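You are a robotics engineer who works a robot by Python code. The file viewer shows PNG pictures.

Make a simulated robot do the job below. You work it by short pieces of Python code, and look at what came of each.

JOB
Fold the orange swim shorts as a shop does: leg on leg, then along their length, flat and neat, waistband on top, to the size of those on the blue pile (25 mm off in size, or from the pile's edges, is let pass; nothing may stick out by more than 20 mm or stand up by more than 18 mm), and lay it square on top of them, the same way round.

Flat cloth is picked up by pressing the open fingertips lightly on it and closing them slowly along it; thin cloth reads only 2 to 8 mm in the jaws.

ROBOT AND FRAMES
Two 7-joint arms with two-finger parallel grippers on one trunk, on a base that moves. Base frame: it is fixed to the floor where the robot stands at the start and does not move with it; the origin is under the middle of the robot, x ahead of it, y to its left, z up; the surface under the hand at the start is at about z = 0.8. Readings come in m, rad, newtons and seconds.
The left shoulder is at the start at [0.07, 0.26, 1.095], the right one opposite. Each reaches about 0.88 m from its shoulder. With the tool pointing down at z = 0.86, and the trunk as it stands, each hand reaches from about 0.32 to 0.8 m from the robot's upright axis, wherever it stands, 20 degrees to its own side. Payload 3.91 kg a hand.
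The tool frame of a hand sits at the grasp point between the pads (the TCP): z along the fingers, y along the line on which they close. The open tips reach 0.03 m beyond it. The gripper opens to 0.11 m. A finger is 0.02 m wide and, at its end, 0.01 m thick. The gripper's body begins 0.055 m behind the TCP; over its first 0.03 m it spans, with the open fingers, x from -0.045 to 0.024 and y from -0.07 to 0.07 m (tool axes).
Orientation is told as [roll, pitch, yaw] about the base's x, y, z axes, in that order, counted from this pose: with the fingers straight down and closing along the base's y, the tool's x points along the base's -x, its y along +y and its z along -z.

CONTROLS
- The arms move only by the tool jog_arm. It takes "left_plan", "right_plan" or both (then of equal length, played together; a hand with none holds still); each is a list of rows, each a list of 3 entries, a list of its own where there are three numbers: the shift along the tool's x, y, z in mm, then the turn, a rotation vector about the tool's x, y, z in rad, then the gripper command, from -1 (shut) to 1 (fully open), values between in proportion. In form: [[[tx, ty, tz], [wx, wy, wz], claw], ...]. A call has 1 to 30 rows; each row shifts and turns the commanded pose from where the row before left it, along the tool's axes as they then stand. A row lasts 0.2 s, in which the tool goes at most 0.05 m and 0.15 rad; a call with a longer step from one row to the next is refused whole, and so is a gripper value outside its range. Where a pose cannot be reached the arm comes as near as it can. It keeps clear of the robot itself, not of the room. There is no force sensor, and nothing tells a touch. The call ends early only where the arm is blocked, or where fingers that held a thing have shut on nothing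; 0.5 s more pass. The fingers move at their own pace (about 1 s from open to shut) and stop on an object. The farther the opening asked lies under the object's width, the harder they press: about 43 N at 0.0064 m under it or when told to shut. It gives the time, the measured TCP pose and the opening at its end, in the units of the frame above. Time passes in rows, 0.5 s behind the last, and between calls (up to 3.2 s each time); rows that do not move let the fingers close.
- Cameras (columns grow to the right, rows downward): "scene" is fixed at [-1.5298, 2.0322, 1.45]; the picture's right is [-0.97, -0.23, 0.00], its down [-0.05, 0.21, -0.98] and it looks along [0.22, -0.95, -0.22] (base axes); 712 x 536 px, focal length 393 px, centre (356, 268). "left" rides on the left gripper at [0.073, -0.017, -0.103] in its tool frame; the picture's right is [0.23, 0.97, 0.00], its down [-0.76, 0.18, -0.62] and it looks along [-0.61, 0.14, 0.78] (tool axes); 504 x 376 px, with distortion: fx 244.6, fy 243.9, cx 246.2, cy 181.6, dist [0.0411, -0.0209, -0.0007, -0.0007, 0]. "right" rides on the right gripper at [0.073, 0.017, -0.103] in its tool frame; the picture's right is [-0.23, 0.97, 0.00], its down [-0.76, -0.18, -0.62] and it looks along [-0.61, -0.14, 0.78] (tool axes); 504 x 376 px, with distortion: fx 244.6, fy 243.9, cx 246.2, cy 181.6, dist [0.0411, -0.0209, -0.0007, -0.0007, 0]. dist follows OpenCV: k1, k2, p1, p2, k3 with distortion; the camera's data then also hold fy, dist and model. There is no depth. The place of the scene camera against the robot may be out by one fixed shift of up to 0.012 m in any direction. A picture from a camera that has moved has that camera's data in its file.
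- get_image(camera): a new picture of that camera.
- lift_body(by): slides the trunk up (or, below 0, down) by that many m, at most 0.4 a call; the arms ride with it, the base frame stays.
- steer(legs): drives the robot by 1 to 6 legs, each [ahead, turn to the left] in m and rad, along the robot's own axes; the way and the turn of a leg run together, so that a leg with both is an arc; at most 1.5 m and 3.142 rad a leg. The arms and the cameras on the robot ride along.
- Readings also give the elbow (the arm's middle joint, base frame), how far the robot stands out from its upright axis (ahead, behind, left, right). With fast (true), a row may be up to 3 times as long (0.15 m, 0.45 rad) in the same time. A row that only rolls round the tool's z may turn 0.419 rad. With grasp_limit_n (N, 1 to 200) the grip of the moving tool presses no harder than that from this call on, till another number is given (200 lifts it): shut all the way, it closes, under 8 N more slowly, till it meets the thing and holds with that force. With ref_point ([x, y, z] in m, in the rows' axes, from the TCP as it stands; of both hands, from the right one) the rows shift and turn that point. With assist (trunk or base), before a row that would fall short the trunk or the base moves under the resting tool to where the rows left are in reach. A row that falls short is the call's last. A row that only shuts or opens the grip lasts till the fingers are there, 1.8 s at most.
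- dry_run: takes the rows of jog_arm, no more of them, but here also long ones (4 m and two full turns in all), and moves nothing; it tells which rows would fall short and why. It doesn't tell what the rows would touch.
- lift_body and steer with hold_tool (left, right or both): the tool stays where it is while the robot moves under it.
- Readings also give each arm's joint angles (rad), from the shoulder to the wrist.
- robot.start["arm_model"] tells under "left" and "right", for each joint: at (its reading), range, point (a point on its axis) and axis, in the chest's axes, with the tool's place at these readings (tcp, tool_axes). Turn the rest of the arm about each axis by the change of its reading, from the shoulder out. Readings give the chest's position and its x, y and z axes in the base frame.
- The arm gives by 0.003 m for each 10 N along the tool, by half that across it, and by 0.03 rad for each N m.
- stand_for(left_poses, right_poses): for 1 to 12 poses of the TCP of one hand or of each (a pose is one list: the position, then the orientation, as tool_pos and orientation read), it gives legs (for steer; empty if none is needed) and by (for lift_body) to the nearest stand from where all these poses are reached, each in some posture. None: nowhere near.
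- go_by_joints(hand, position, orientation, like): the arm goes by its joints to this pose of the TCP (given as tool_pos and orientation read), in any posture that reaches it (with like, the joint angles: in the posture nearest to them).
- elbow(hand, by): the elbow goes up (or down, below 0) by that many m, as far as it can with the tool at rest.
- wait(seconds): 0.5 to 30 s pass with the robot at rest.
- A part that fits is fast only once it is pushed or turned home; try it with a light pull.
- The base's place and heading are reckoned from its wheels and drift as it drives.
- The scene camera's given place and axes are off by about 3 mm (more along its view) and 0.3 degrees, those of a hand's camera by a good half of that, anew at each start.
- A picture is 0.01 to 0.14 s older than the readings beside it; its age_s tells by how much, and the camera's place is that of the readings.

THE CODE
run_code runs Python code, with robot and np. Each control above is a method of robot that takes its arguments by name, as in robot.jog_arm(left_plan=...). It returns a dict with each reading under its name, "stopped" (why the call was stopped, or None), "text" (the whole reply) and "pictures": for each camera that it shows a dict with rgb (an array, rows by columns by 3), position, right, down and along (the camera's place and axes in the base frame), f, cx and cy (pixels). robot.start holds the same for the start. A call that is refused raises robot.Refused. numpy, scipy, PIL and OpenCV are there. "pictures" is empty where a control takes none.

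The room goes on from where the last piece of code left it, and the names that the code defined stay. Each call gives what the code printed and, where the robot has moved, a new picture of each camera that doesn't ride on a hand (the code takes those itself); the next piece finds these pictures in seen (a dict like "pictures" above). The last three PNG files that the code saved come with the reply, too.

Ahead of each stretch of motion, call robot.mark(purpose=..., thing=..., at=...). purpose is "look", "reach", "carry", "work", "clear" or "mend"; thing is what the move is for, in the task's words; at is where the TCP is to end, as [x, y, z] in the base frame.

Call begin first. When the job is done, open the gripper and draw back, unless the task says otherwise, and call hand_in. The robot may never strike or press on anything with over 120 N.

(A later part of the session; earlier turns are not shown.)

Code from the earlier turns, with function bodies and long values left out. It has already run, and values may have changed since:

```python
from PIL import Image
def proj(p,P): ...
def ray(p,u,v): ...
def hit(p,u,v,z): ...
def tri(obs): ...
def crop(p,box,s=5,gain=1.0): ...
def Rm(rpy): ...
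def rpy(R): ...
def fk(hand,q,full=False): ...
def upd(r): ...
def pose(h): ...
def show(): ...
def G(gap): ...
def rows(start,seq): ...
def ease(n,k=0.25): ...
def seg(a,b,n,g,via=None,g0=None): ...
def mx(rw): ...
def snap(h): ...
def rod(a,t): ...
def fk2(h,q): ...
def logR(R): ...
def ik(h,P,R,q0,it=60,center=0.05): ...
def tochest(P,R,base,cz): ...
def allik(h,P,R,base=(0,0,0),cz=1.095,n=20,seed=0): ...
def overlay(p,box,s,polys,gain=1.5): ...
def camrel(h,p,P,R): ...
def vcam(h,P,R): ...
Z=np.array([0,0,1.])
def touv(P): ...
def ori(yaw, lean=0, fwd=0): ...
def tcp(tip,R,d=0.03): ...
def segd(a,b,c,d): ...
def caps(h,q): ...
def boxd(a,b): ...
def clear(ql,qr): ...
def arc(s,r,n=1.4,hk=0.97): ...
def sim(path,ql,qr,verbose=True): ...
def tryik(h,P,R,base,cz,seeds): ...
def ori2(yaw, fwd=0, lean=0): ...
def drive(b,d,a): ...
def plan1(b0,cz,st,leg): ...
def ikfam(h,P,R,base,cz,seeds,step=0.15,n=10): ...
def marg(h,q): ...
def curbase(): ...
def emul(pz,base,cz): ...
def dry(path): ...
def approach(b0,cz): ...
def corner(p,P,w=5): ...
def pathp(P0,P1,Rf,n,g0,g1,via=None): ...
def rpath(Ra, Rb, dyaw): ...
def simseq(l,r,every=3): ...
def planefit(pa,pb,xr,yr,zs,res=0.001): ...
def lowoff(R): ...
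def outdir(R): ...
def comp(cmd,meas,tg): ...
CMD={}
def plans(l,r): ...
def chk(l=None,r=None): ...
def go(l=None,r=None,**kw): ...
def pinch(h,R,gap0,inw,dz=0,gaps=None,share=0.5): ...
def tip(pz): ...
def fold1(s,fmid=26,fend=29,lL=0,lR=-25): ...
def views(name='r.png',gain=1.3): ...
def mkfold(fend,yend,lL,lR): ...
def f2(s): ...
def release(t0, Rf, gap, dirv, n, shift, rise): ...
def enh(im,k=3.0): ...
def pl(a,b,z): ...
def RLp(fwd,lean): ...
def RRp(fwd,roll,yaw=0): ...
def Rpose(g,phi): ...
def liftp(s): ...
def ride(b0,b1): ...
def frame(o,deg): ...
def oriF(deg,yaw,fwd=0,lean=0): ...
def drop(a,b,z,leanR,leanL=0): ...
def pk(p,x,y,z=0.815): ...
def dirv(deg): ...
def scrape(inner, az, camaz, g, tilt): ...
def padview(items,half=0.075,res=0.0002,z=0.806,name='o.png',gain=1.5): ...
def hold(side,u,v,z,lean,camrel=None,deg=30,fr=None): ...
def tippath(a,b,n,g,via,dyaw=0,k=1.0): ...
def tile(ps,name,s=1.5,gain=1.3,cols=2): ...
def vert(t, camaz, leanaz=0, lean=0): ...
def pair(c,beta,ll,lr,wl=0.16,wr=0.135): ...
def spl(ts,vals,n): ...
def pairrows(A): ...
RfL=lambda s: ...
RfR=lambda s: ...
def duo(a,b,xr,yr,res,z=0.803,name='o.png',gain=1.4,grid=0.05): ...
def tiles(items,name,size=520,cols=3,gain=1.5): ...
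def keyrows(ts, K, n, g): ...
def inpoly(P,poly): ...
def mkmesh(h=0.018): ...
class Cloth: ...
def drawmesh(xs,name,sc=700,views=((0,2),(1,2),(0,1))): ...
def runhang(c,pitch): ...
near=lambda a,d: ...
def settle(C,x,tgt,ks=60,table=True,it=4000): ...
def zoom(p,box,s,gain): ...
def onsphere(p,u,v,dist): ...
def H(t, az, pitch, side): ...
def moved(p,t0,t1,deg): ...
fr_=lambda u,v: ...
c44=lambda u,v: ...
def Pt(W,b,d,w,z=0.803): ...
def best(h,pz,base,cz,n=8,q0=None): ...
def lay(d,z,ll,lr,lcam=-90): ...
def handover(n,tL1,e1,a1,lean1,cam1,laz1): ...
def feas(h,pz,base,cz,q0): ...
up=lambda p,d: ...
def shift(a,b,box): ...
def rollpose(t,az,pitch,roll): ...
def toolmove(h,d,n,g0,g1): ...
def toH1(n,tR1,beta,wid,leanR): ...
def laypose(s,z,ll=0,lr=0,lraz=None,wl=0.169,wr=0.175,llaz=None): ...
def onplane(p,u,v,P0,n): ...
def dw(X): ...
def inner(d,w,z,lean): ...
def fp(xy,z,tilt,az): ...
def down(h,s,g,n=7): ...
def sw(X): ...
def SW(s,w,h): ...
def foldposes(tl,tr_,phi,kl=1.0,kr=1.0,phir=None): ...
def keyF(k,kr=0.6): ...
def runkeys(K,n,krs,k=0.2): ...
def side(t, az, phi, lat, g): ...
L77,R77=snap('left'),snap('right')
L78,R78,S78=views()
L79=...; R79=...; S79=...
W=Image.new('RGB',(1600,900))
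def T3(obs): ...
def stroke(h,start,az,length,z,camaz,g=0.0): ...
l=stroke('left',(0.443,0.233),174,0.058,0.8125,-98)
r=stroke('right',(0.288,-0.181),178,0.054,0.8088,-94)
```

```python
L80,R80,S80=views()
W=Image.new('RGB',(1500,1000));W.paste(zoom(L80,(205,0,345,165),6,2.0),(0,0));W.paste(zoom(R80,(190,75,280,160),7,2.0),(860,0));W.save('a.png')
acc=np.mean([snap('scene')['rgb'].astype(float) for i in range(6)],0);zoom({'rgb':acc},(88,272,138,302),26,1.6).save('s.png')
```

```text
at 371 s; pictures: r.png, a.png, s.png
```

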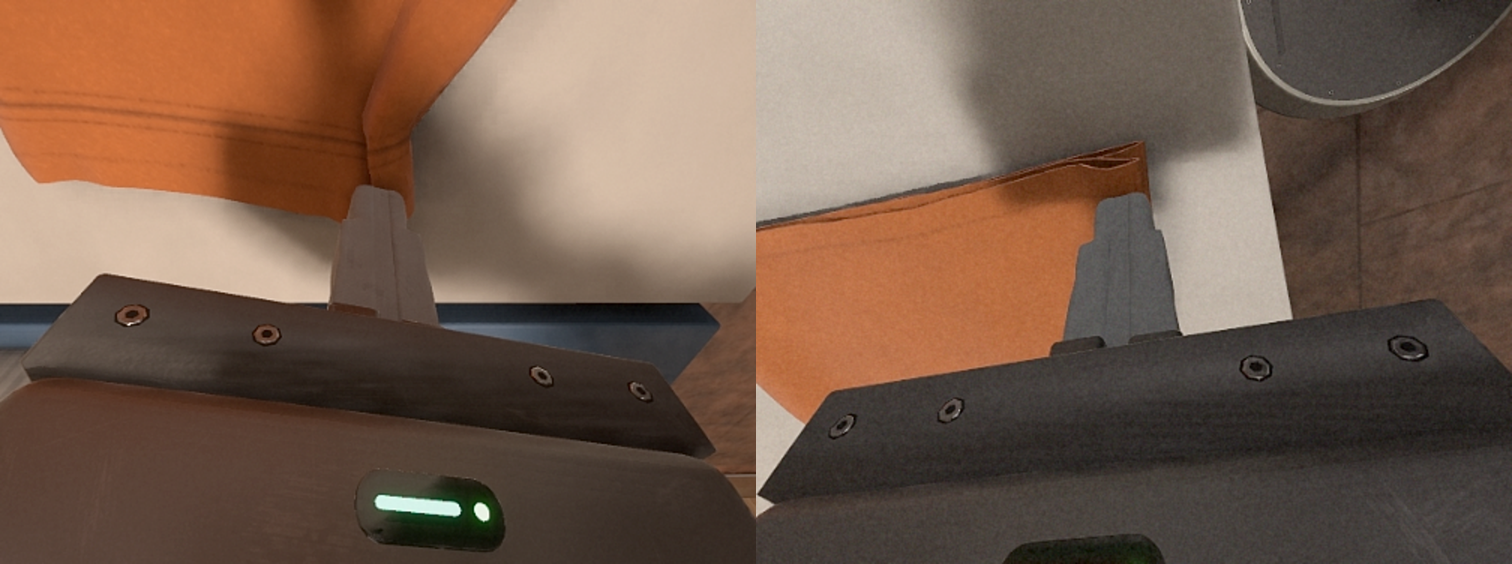

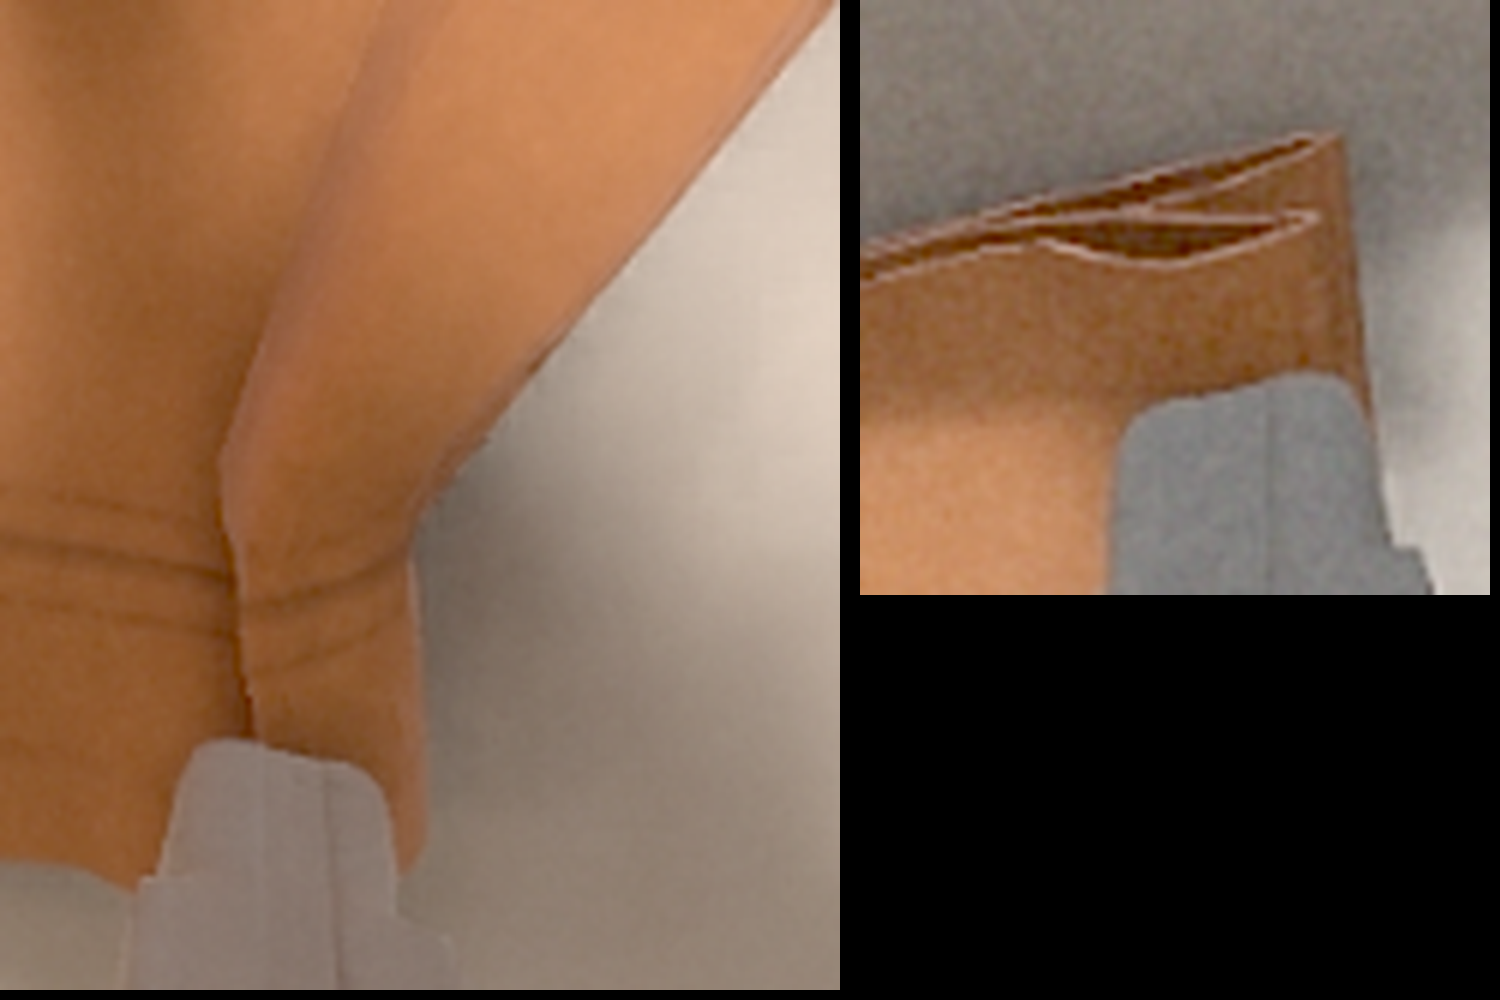

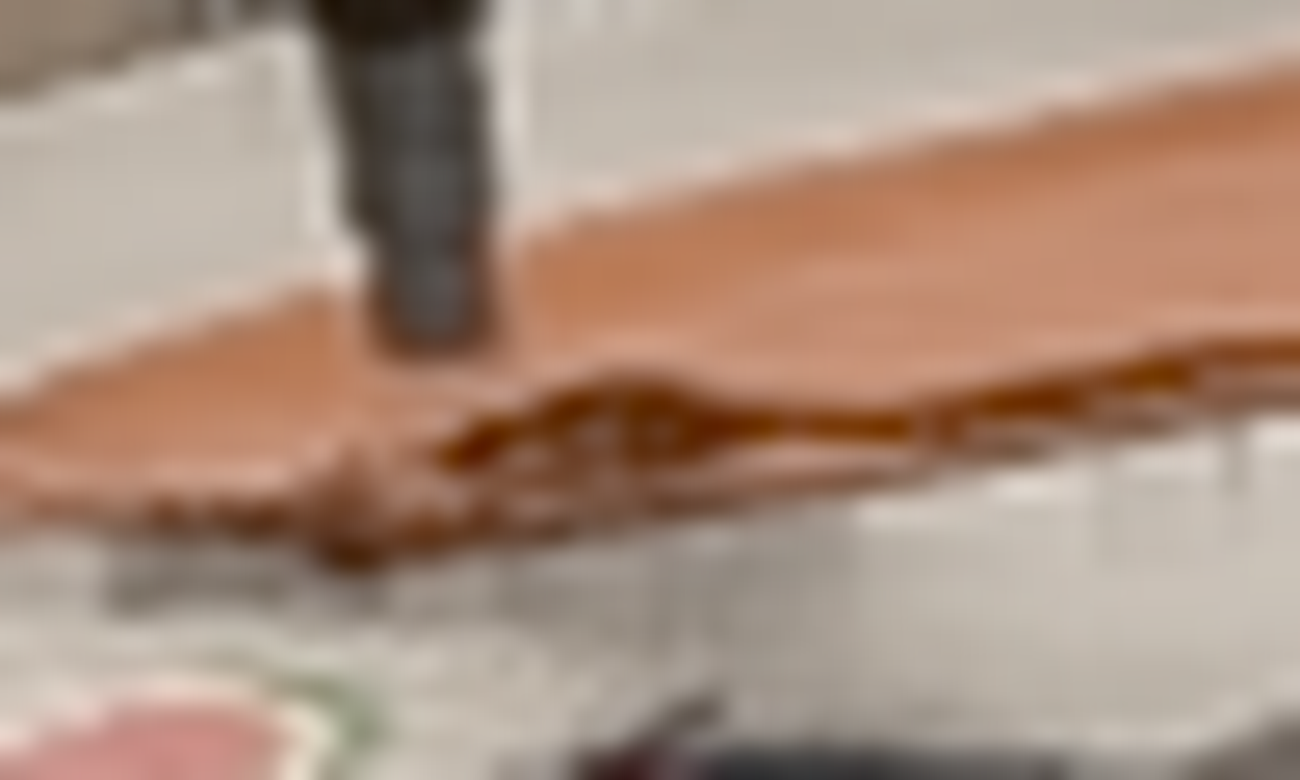

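```python
a=side((0.335,0.255,0.862),-8,42,0,0.05)[:2]
b_=vert((0.47,-0.215,0.91),-4)
l=tippath(CMD['left'],a,13,G(0.05),None);r=tippath(CMD['right'],b_,13,G(0.05),np.array([0.33,-0.21,0.93]),np.radians(90))
print(mx(rows(CMD['left'],l)),mx(rows(CMD['right'],r)));simseq(l,r,4)
if chk(l,r):
    robot.mark(purpose='look',thing='orange swim shorts: ridge at the waist corner',at=a[0].round(3).tolist())
    go(l,r);show();L81,R81,S81=views();zoom(L81,(120,0,360,200),6,1.8).save('a.png')
```

```text
(np.float64(5.429696584524774), np.float64(0.06581)) (np.float64(24.167595515483125), np.float64(0.14102))
 0 L 0.000 0.00 [ 1.88  0.63 -2.18  1.39 -1.18  0.31 -2.63] R 0.000 0.00 [ 1.88  0.05 -1.93  1.99 -1.13  0.15  2.04] arm 0.252 chest 0.185
 4 L 0.000 0.00 [ 1.84  0.87 -1.98  1.69 -1.13  0.   -2.57] R 0.000 0.00 [ 1.97  0.11 -1.97  1.8  -1.14  0.31  1.27] arm 0.252 chest 0.240
 8 L 0.000 0.00 [ 1.7   1.09 -1.78  1.93 -1.02 -0.26 -2.6 ] R 0.000 0.00 [ 1.98  0.08 -2.06  1.44 -1.18  0.46  0.38] arm 0.252 chest 0.245
12 L 0.000 0.00 [ 1.52  1.24 -1.63  2.06 -0.83 -0.42 -2.73] R 0.000 0.00 [ 1.91 -0.05 -2.18  0.98 -1.22  0.62 -0.37] arm 0.252 chest 0.238
every row is in reach
left meas-cmd mm [-0.219 -0.008  0.777] rot [ 0.005 -0.001  0.002]
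right meas-cmd mm [-0.3 -0.2 -0.7] rot [ 0.002  0.005 -0.002]
left [0.3333, 0.2552, 0.9018] [-0.733, -0.005, 1.433] gap 0.0497 q [1.927, 1.182, -2.175, 2.068, -0.63, -0.403, -2.674] el [-0.01, 0.432, 1.175]
right [0.4697, -0.2152, 0.9393] [-0.002, -0.005, 3.07] gap 0.0497 q [1.946, -0.061, -2.304, 1.023, -1.086, 0.707, -0.279] el [0.265, -0.359, 1.251]
base [-0.1791, -0.1894, 0.099] chest [-0.1817, -0.1888, 1.1326] t 374.5 stopped None
at 374 s; pictures: scene, r.png, s.png, a.png
```

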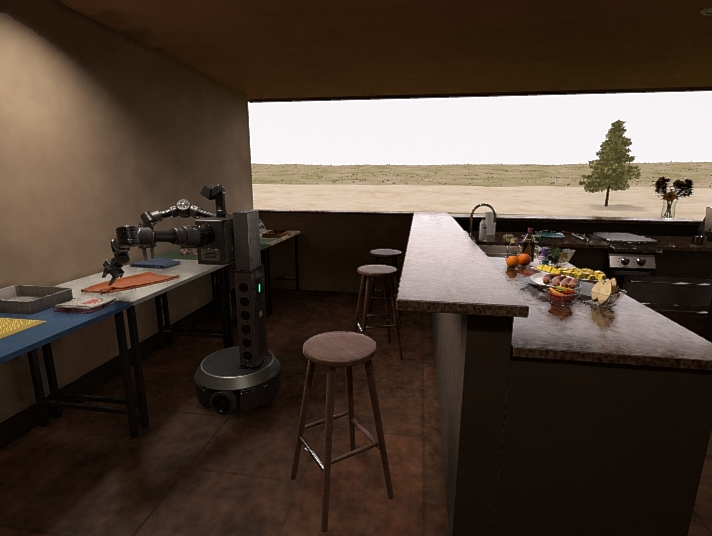

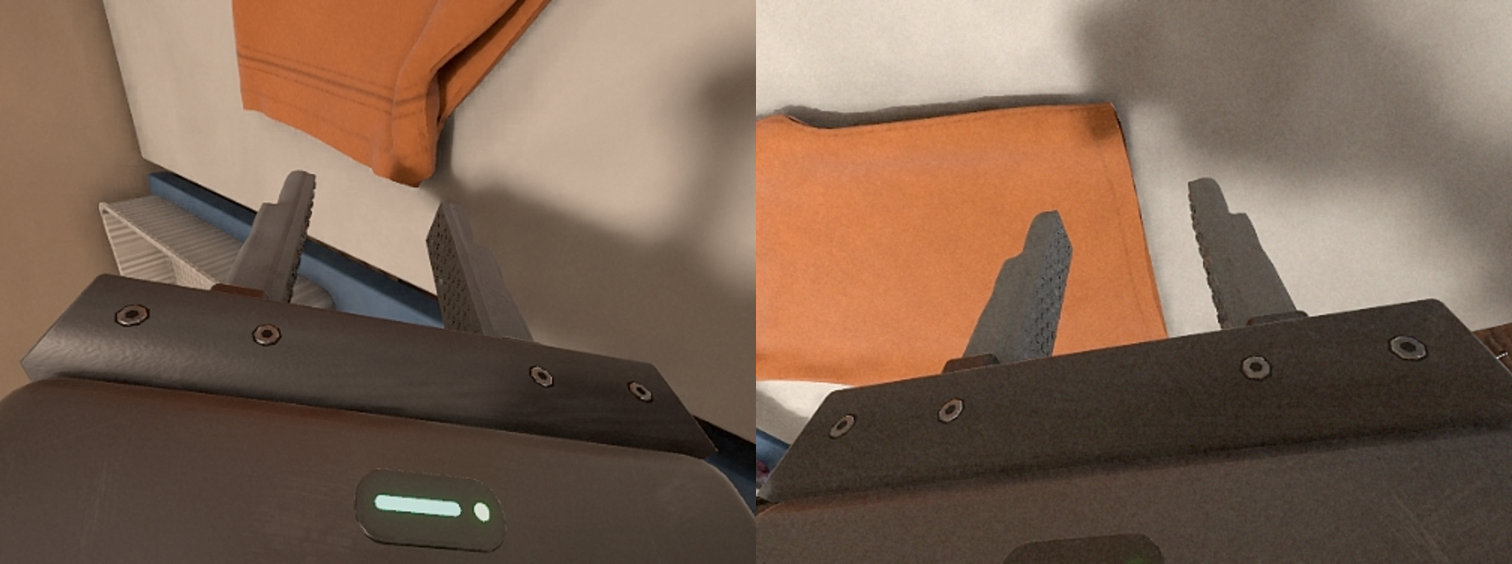

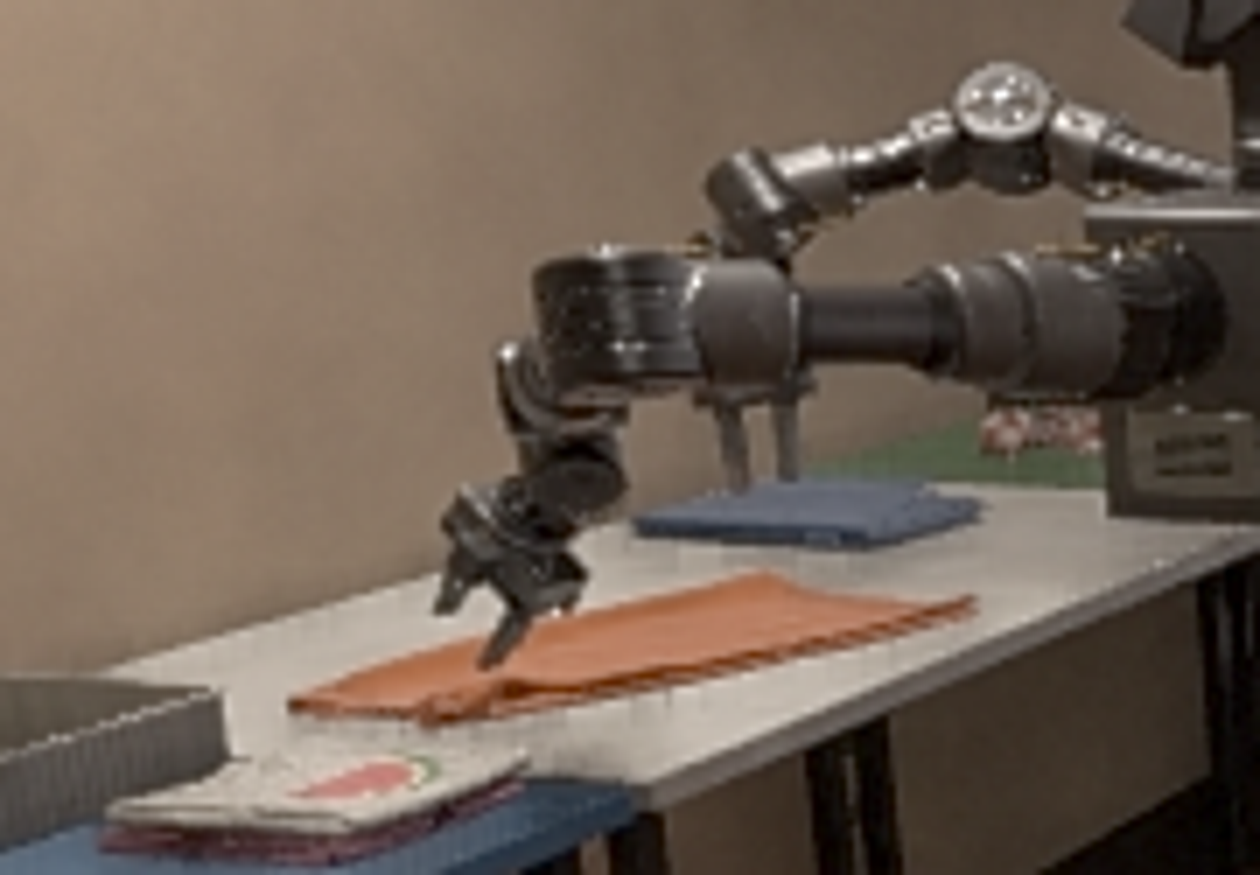

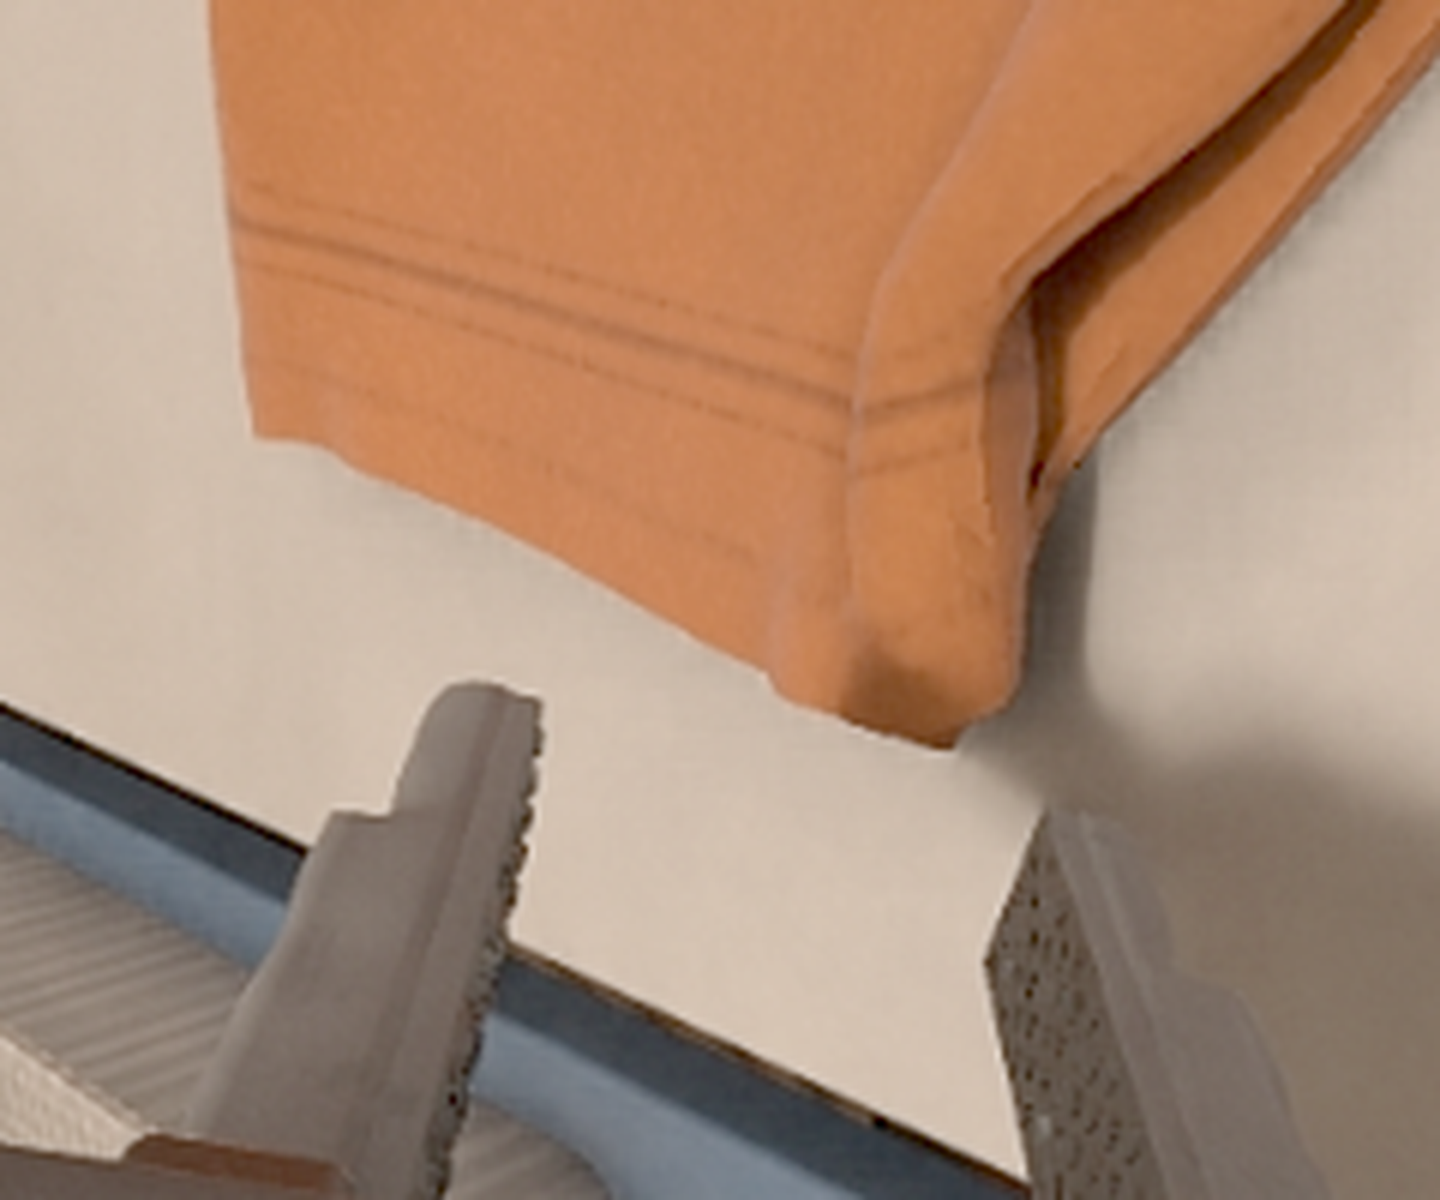

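```python
print('ridge',T3([(L81,120+858/6,410/6),(L80,205+243/6,603/6)]),'seam',T3([(L81,120+985/6,383/6),(L80,205+408/6,555/6)]))
def iron(h,pin,az,camaz,gaps,dz,g0=0.013,n=8):
    def at(g,lift=0):
        p=scrape(np.array(pin)+lift*Z,az,camaz,g,-np.degrees(np.arcsin(dz/(g+0.012))));return (*p,G(g))
    a=at(g0,0.014);out=tippath(CMD[h],a[:2],n,G(g0),tip(a[:2])+0.05*Z)
    out+=[at(g0,0.005),at(g0)]+[at(g) for g in gaps]+[at(gaps[-1],0.008),at(gaps[-1],0.03),at(gaps[-1],0.055)]
    return out
l=iron('left',(0.449,0.224,0.8058),174,-96,[0.02,0.03,0.04,0.05,0.06,0.07,0.08,0.09,0.098,0.1],0.003)
print(mx(rows(CMD['left'],l)))
if chk(l):
    robot.mark(purpose='mend',thing='orange swim shorts: iron out the pleat at the waist corner',at=l[-4][0].round(3).tolist())
    go(l[:10]);print(tip(pose('left')));go(l[10:]);show();L82,R82,S82=views();zoom(L82,(150,0,390,200),6,1.8).save('a.png');zoom(S82,(85,252,190,300),14,1.5).save('s.png')
```

```text
[0.385 0.219 0.831] [0.001 0.001]
[0.368 0.213 0.829] [0.001 0.001]
ridge [0.384 0.219 0.831] seam [0.368 0.214 0.829]
(np.float64(26.282660862249088), np.float64(0.12331938817558251))
every row is in reach
left meas-cmd mm [ 0.337 -0.598  2.137] rot [ 0.005 -0.002 -0.003]
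right meas-cmd mm [-0.4 -0.4 -0.1] rot [ 0.002  0.003 -0.004]
[0.443 0.224 0.809]
left meas-cmd mm [ 0.509  0.359 -0.029] rot [-0.    -0.001 -0.002]
right meas-cmd mm [ 0.5  0.2 -0.7] rot [ 0.     0.005 -0.004]
left [0.4006, 0.2295, 0.8921] [0.026, 0.0, 1.464] gap 0.101 q [1.89, 0.506, -2.246, 1.232, -1.194, 0.443, -2.639] el [0.176, 0.271, 1.223]
right [0.4705, -0.2148, 0.9393] [0.0, -0.005, 3.068] gap 0.0497 q [1.944, -0.063, -2.306, 1.021, -1.086, 0.707, -0.279] el [0.265, -0.359, 1.252]
base [-0.1791, -0.1894, 0.099] chest [-0.1811, -0.1886, 1.1334] t 380.2 stopped None
at 380 s; pictures: scene, r.png, a.png, s.png
```

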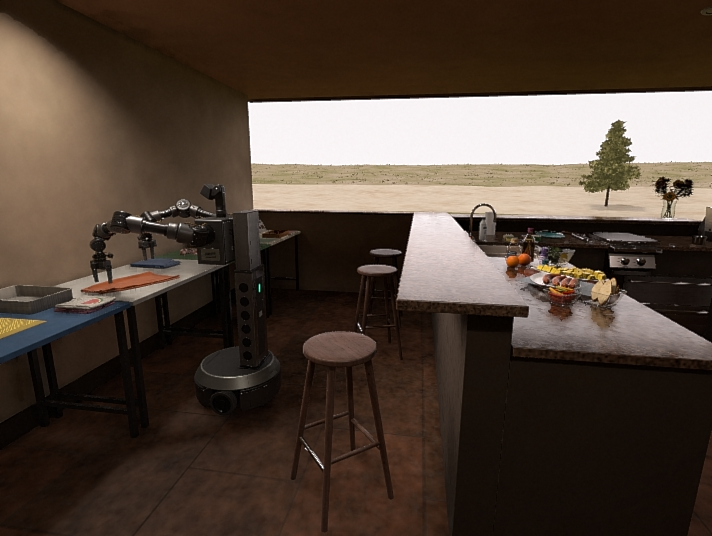

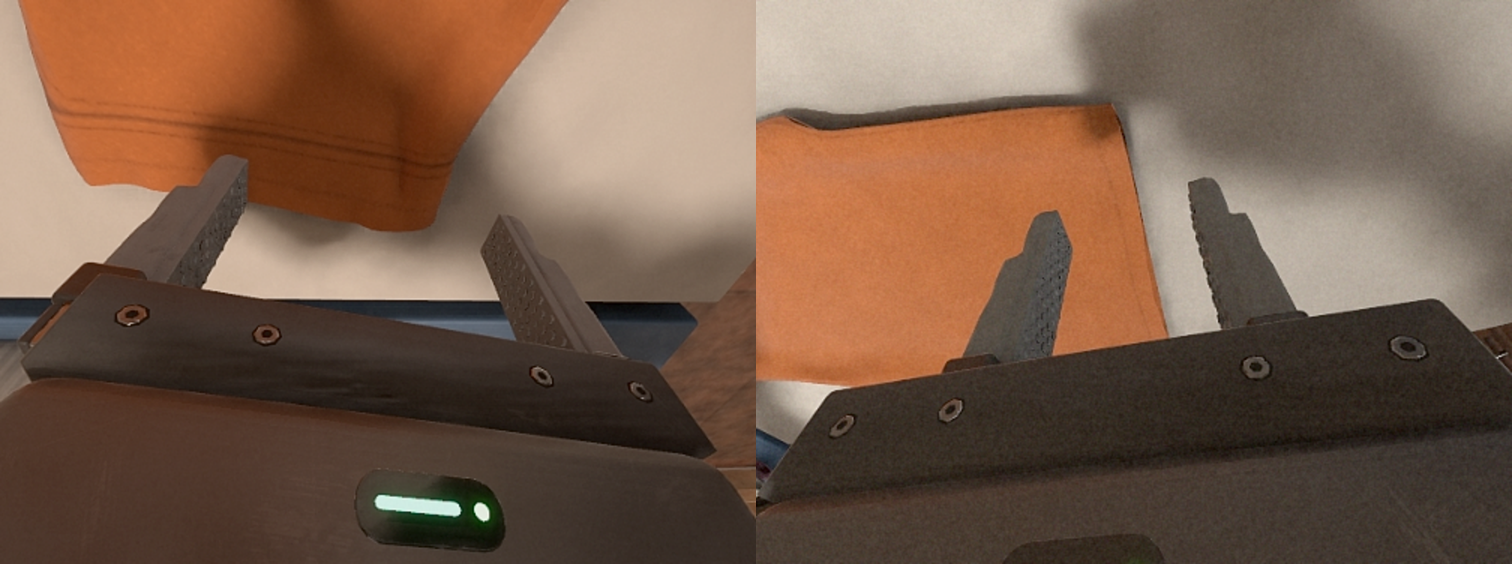

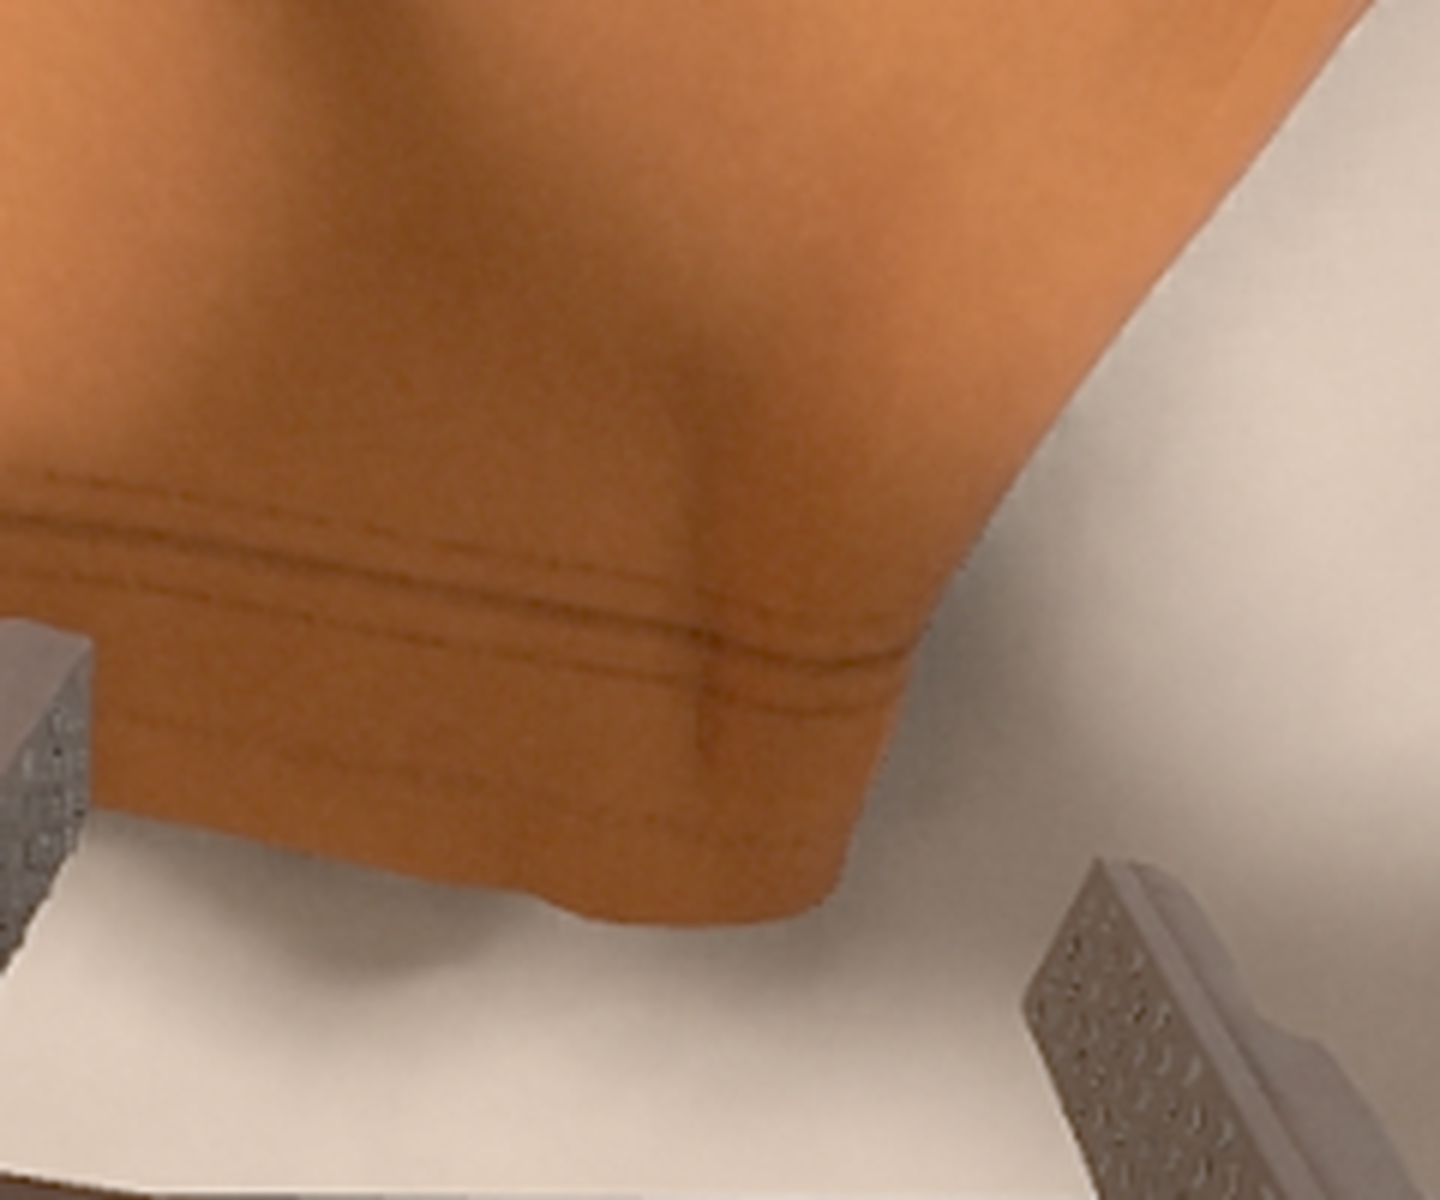

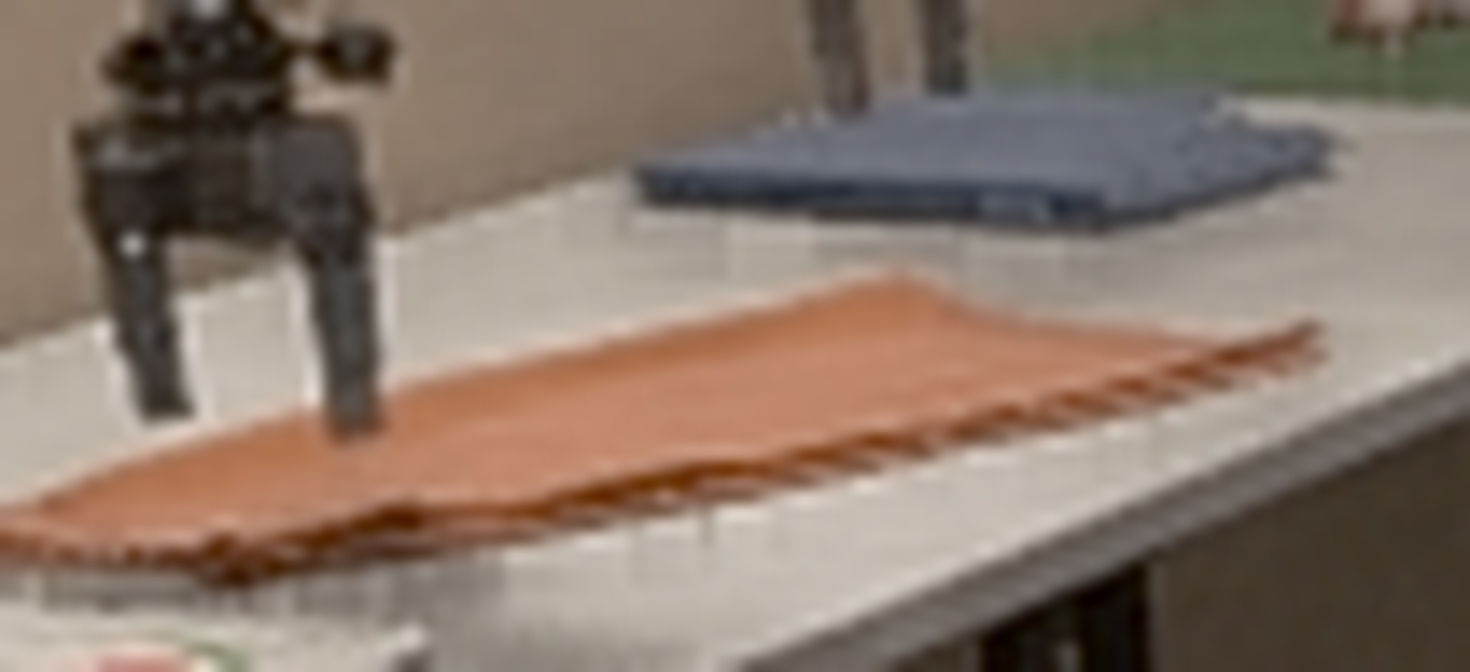

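```python
L,R,S=views()
show()
```

```text
left [0.4006, 0.2295, 0.8921] [0.026, 0.0, 1.464] gap 0.101 q [1.89, 0.506, -2.246, 1.232, -1.194, 0.443, -2.639] el [0.176, 0.271, 1.223]
right [0.4705, -0.2148, 0.9393] [0.0, -0.005, 3.068] gap 0.0497 q [1.944, -0.063, -2.306, 1.021, -1.086, 0.707, -0.279] el [0.265, -0.359, 1.252]
base [-0.1791, -0.1894, 0.099] chest [-0.1811, -0.1886, 1.1334] t 380.2 stopped None
at 380 s; pictures: r.png, s.png
```

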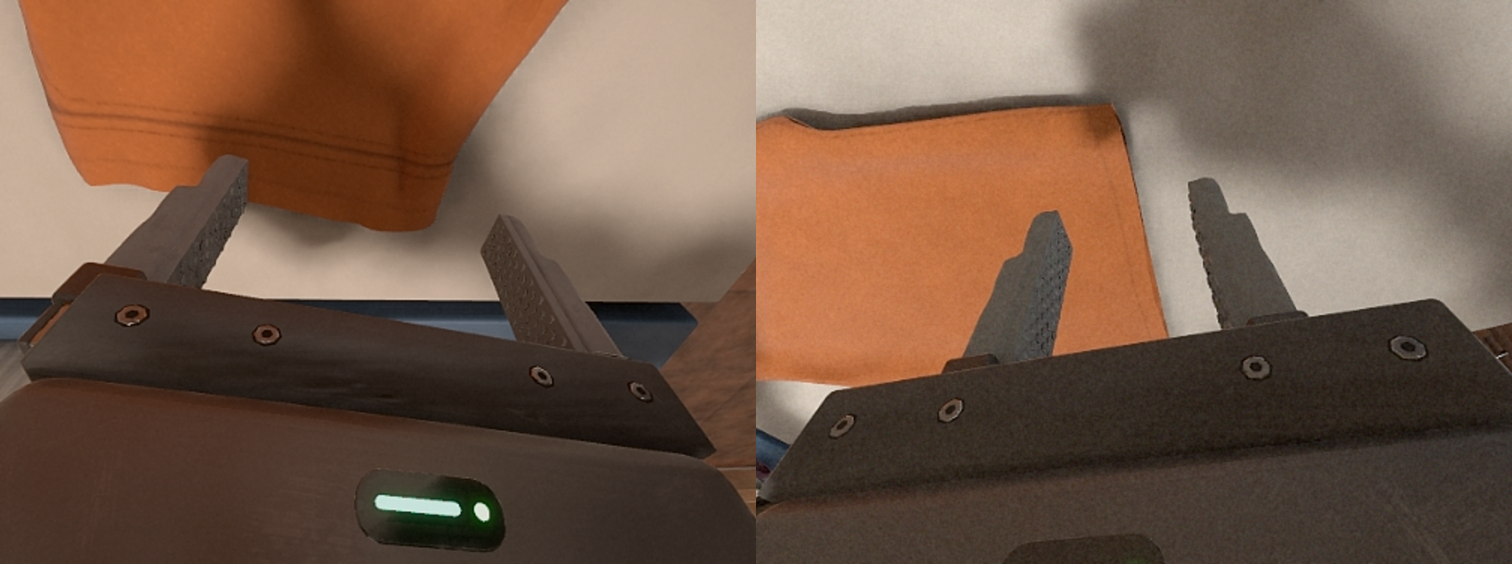

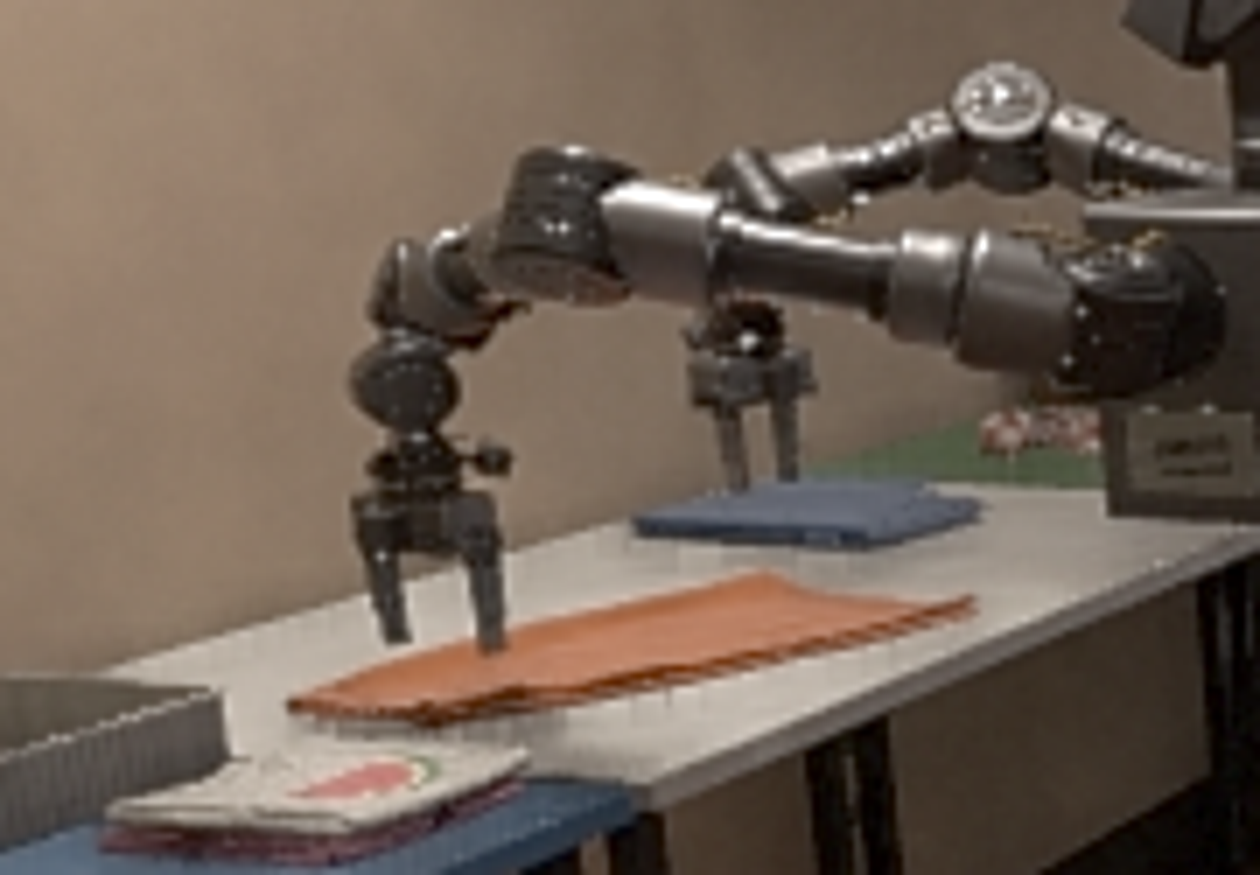

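```python
g0=0.052
sl=scrape((0.246,-0.154,0.802),-94,-4,g0,3.6);sr=scrape((0.466,-0.170,0.802),-94,-4,g0,3.6)
hl=up(sl,0.075);hr=up(sr,0.06)
l=tippath(CMD['left'],hl,16,G(g0),(tip(CMD['left'])+tip(hl))/2+0.04*Z,dyaw=np.radians(92))
r=[(*CMD['right'],G(g0))]*8+tippath(CMD['right'],hr,8,G(g0),(tip(CMD['right'])+tip(hr))/2)
print(mx(rows(CMD['left'],l)),mx(rows(CMD['right'],r)))
chk(l,r)
simseq(l+[(*sl,0)],r+[(*sr,0)],4)
```

```text
(np.float64(32.33037021130442), np.float64(0.1172847044588509)) (np.float64(7.649107464273201), np.float64(0.00907))
every row is in reach
 0 L 0.000 0.00 [ 1.9   0.52 -2.23  1.29 -1.2   0.42 -2.56] R 0.000 0.00 [ 1.9  -0.05 -2.18  0.98 -1.22  0.62 -0.37] arm 0.252 chest 0.238
 4 L 0.000 0.00 [ 1.93  0.49 -2.08  1.64 -1.22  0.3  -1.77] R 0.000 0.00 [ 1.9  -0.04 -2.17  0.97 -1.23  0.61 -0.38] arm 0.174 chest 0.238
 8 L 0.000 0.00 [ 1.97  0.29 -2.01  1.85 -1.18  0.26 -0.89] R 0.000 0.00 [ 1.89 -0.04 -2.16  0.98 -1.23  0.6  -0.37] arm 0.100 chest 0.239
12 L 0.000 0.00 [ 1.98 -0.01 -1.96  1.85 -1.14  0.28 -0.12] R 0.000 0.00 [ 1.83 -0.02 -2.1   1.   -1.21  0.51 -0.35] arm 0.077 chest 0.224
16 L 0.000 0.00 [ 1.78 -0.18 -1.98  1.72 -1.17  0.15  0.15] R 0.000 0.00 [ 1.66 -0.01 -2.02  0.94 -1.19  0.35 -0.4 ] arm 0.066 chest 0.210
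at 380 s; pictures: scene
```

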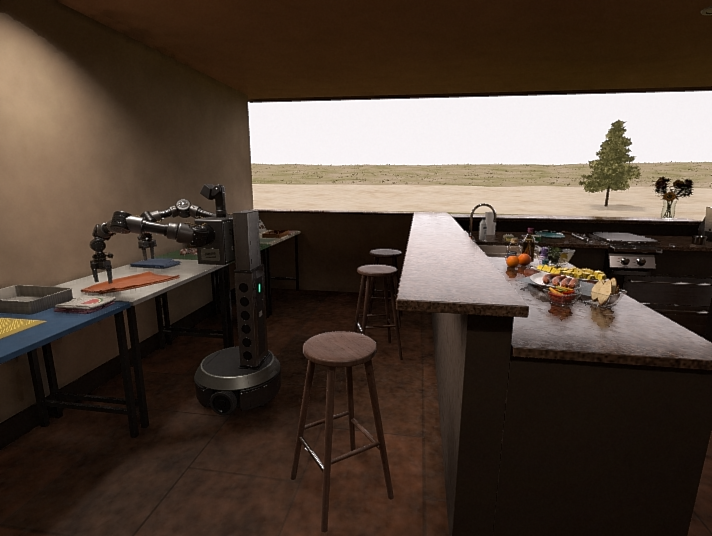

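```python
robot.mark(purpose='reach',thing='hem of the orange swim shorts',at=[float(v) for v in sl[0]])
go(l,r)
L,R,S=views();L83,R83,S83=L,R,S
duo(L,R,(0.17,0.62),(-0.30,0.05),0.0006,z=0.806,name='o.png')
show()
```

```text
left meas-cmd mm [-0.659 -0.535  0.192] rot [ 0.002 -0.002  0.   ]
right meas-cmd mm [0.241 0.265 0.192] rot [ 0.002 -0.003  0.   ]
left [0.2434, -0.1823, 0.9055] [-0.065, 0.002, 3.072] gap 0.0518 q [1.908, -0.148, -1.854, 1.758, -1.248, 0.274, 0.154] el [0.221, 0.027, 1.247]
right [0.4643, -0.1975, 0.8905] [-0.065, 0.003, 3.072] gap 0.0527 q [1.855, -0.028, -2.239, 1.073, -1.011, 0.576, -0.216] el [0.276, -0.369, 1.22]
base [-0.1791, -0.1894, 0.099] chest [-0.1816, -0.1891, 1.1326] t 383.9 stopped None
at 384 s; pictures: scene, r.png, s.png, o.png
```

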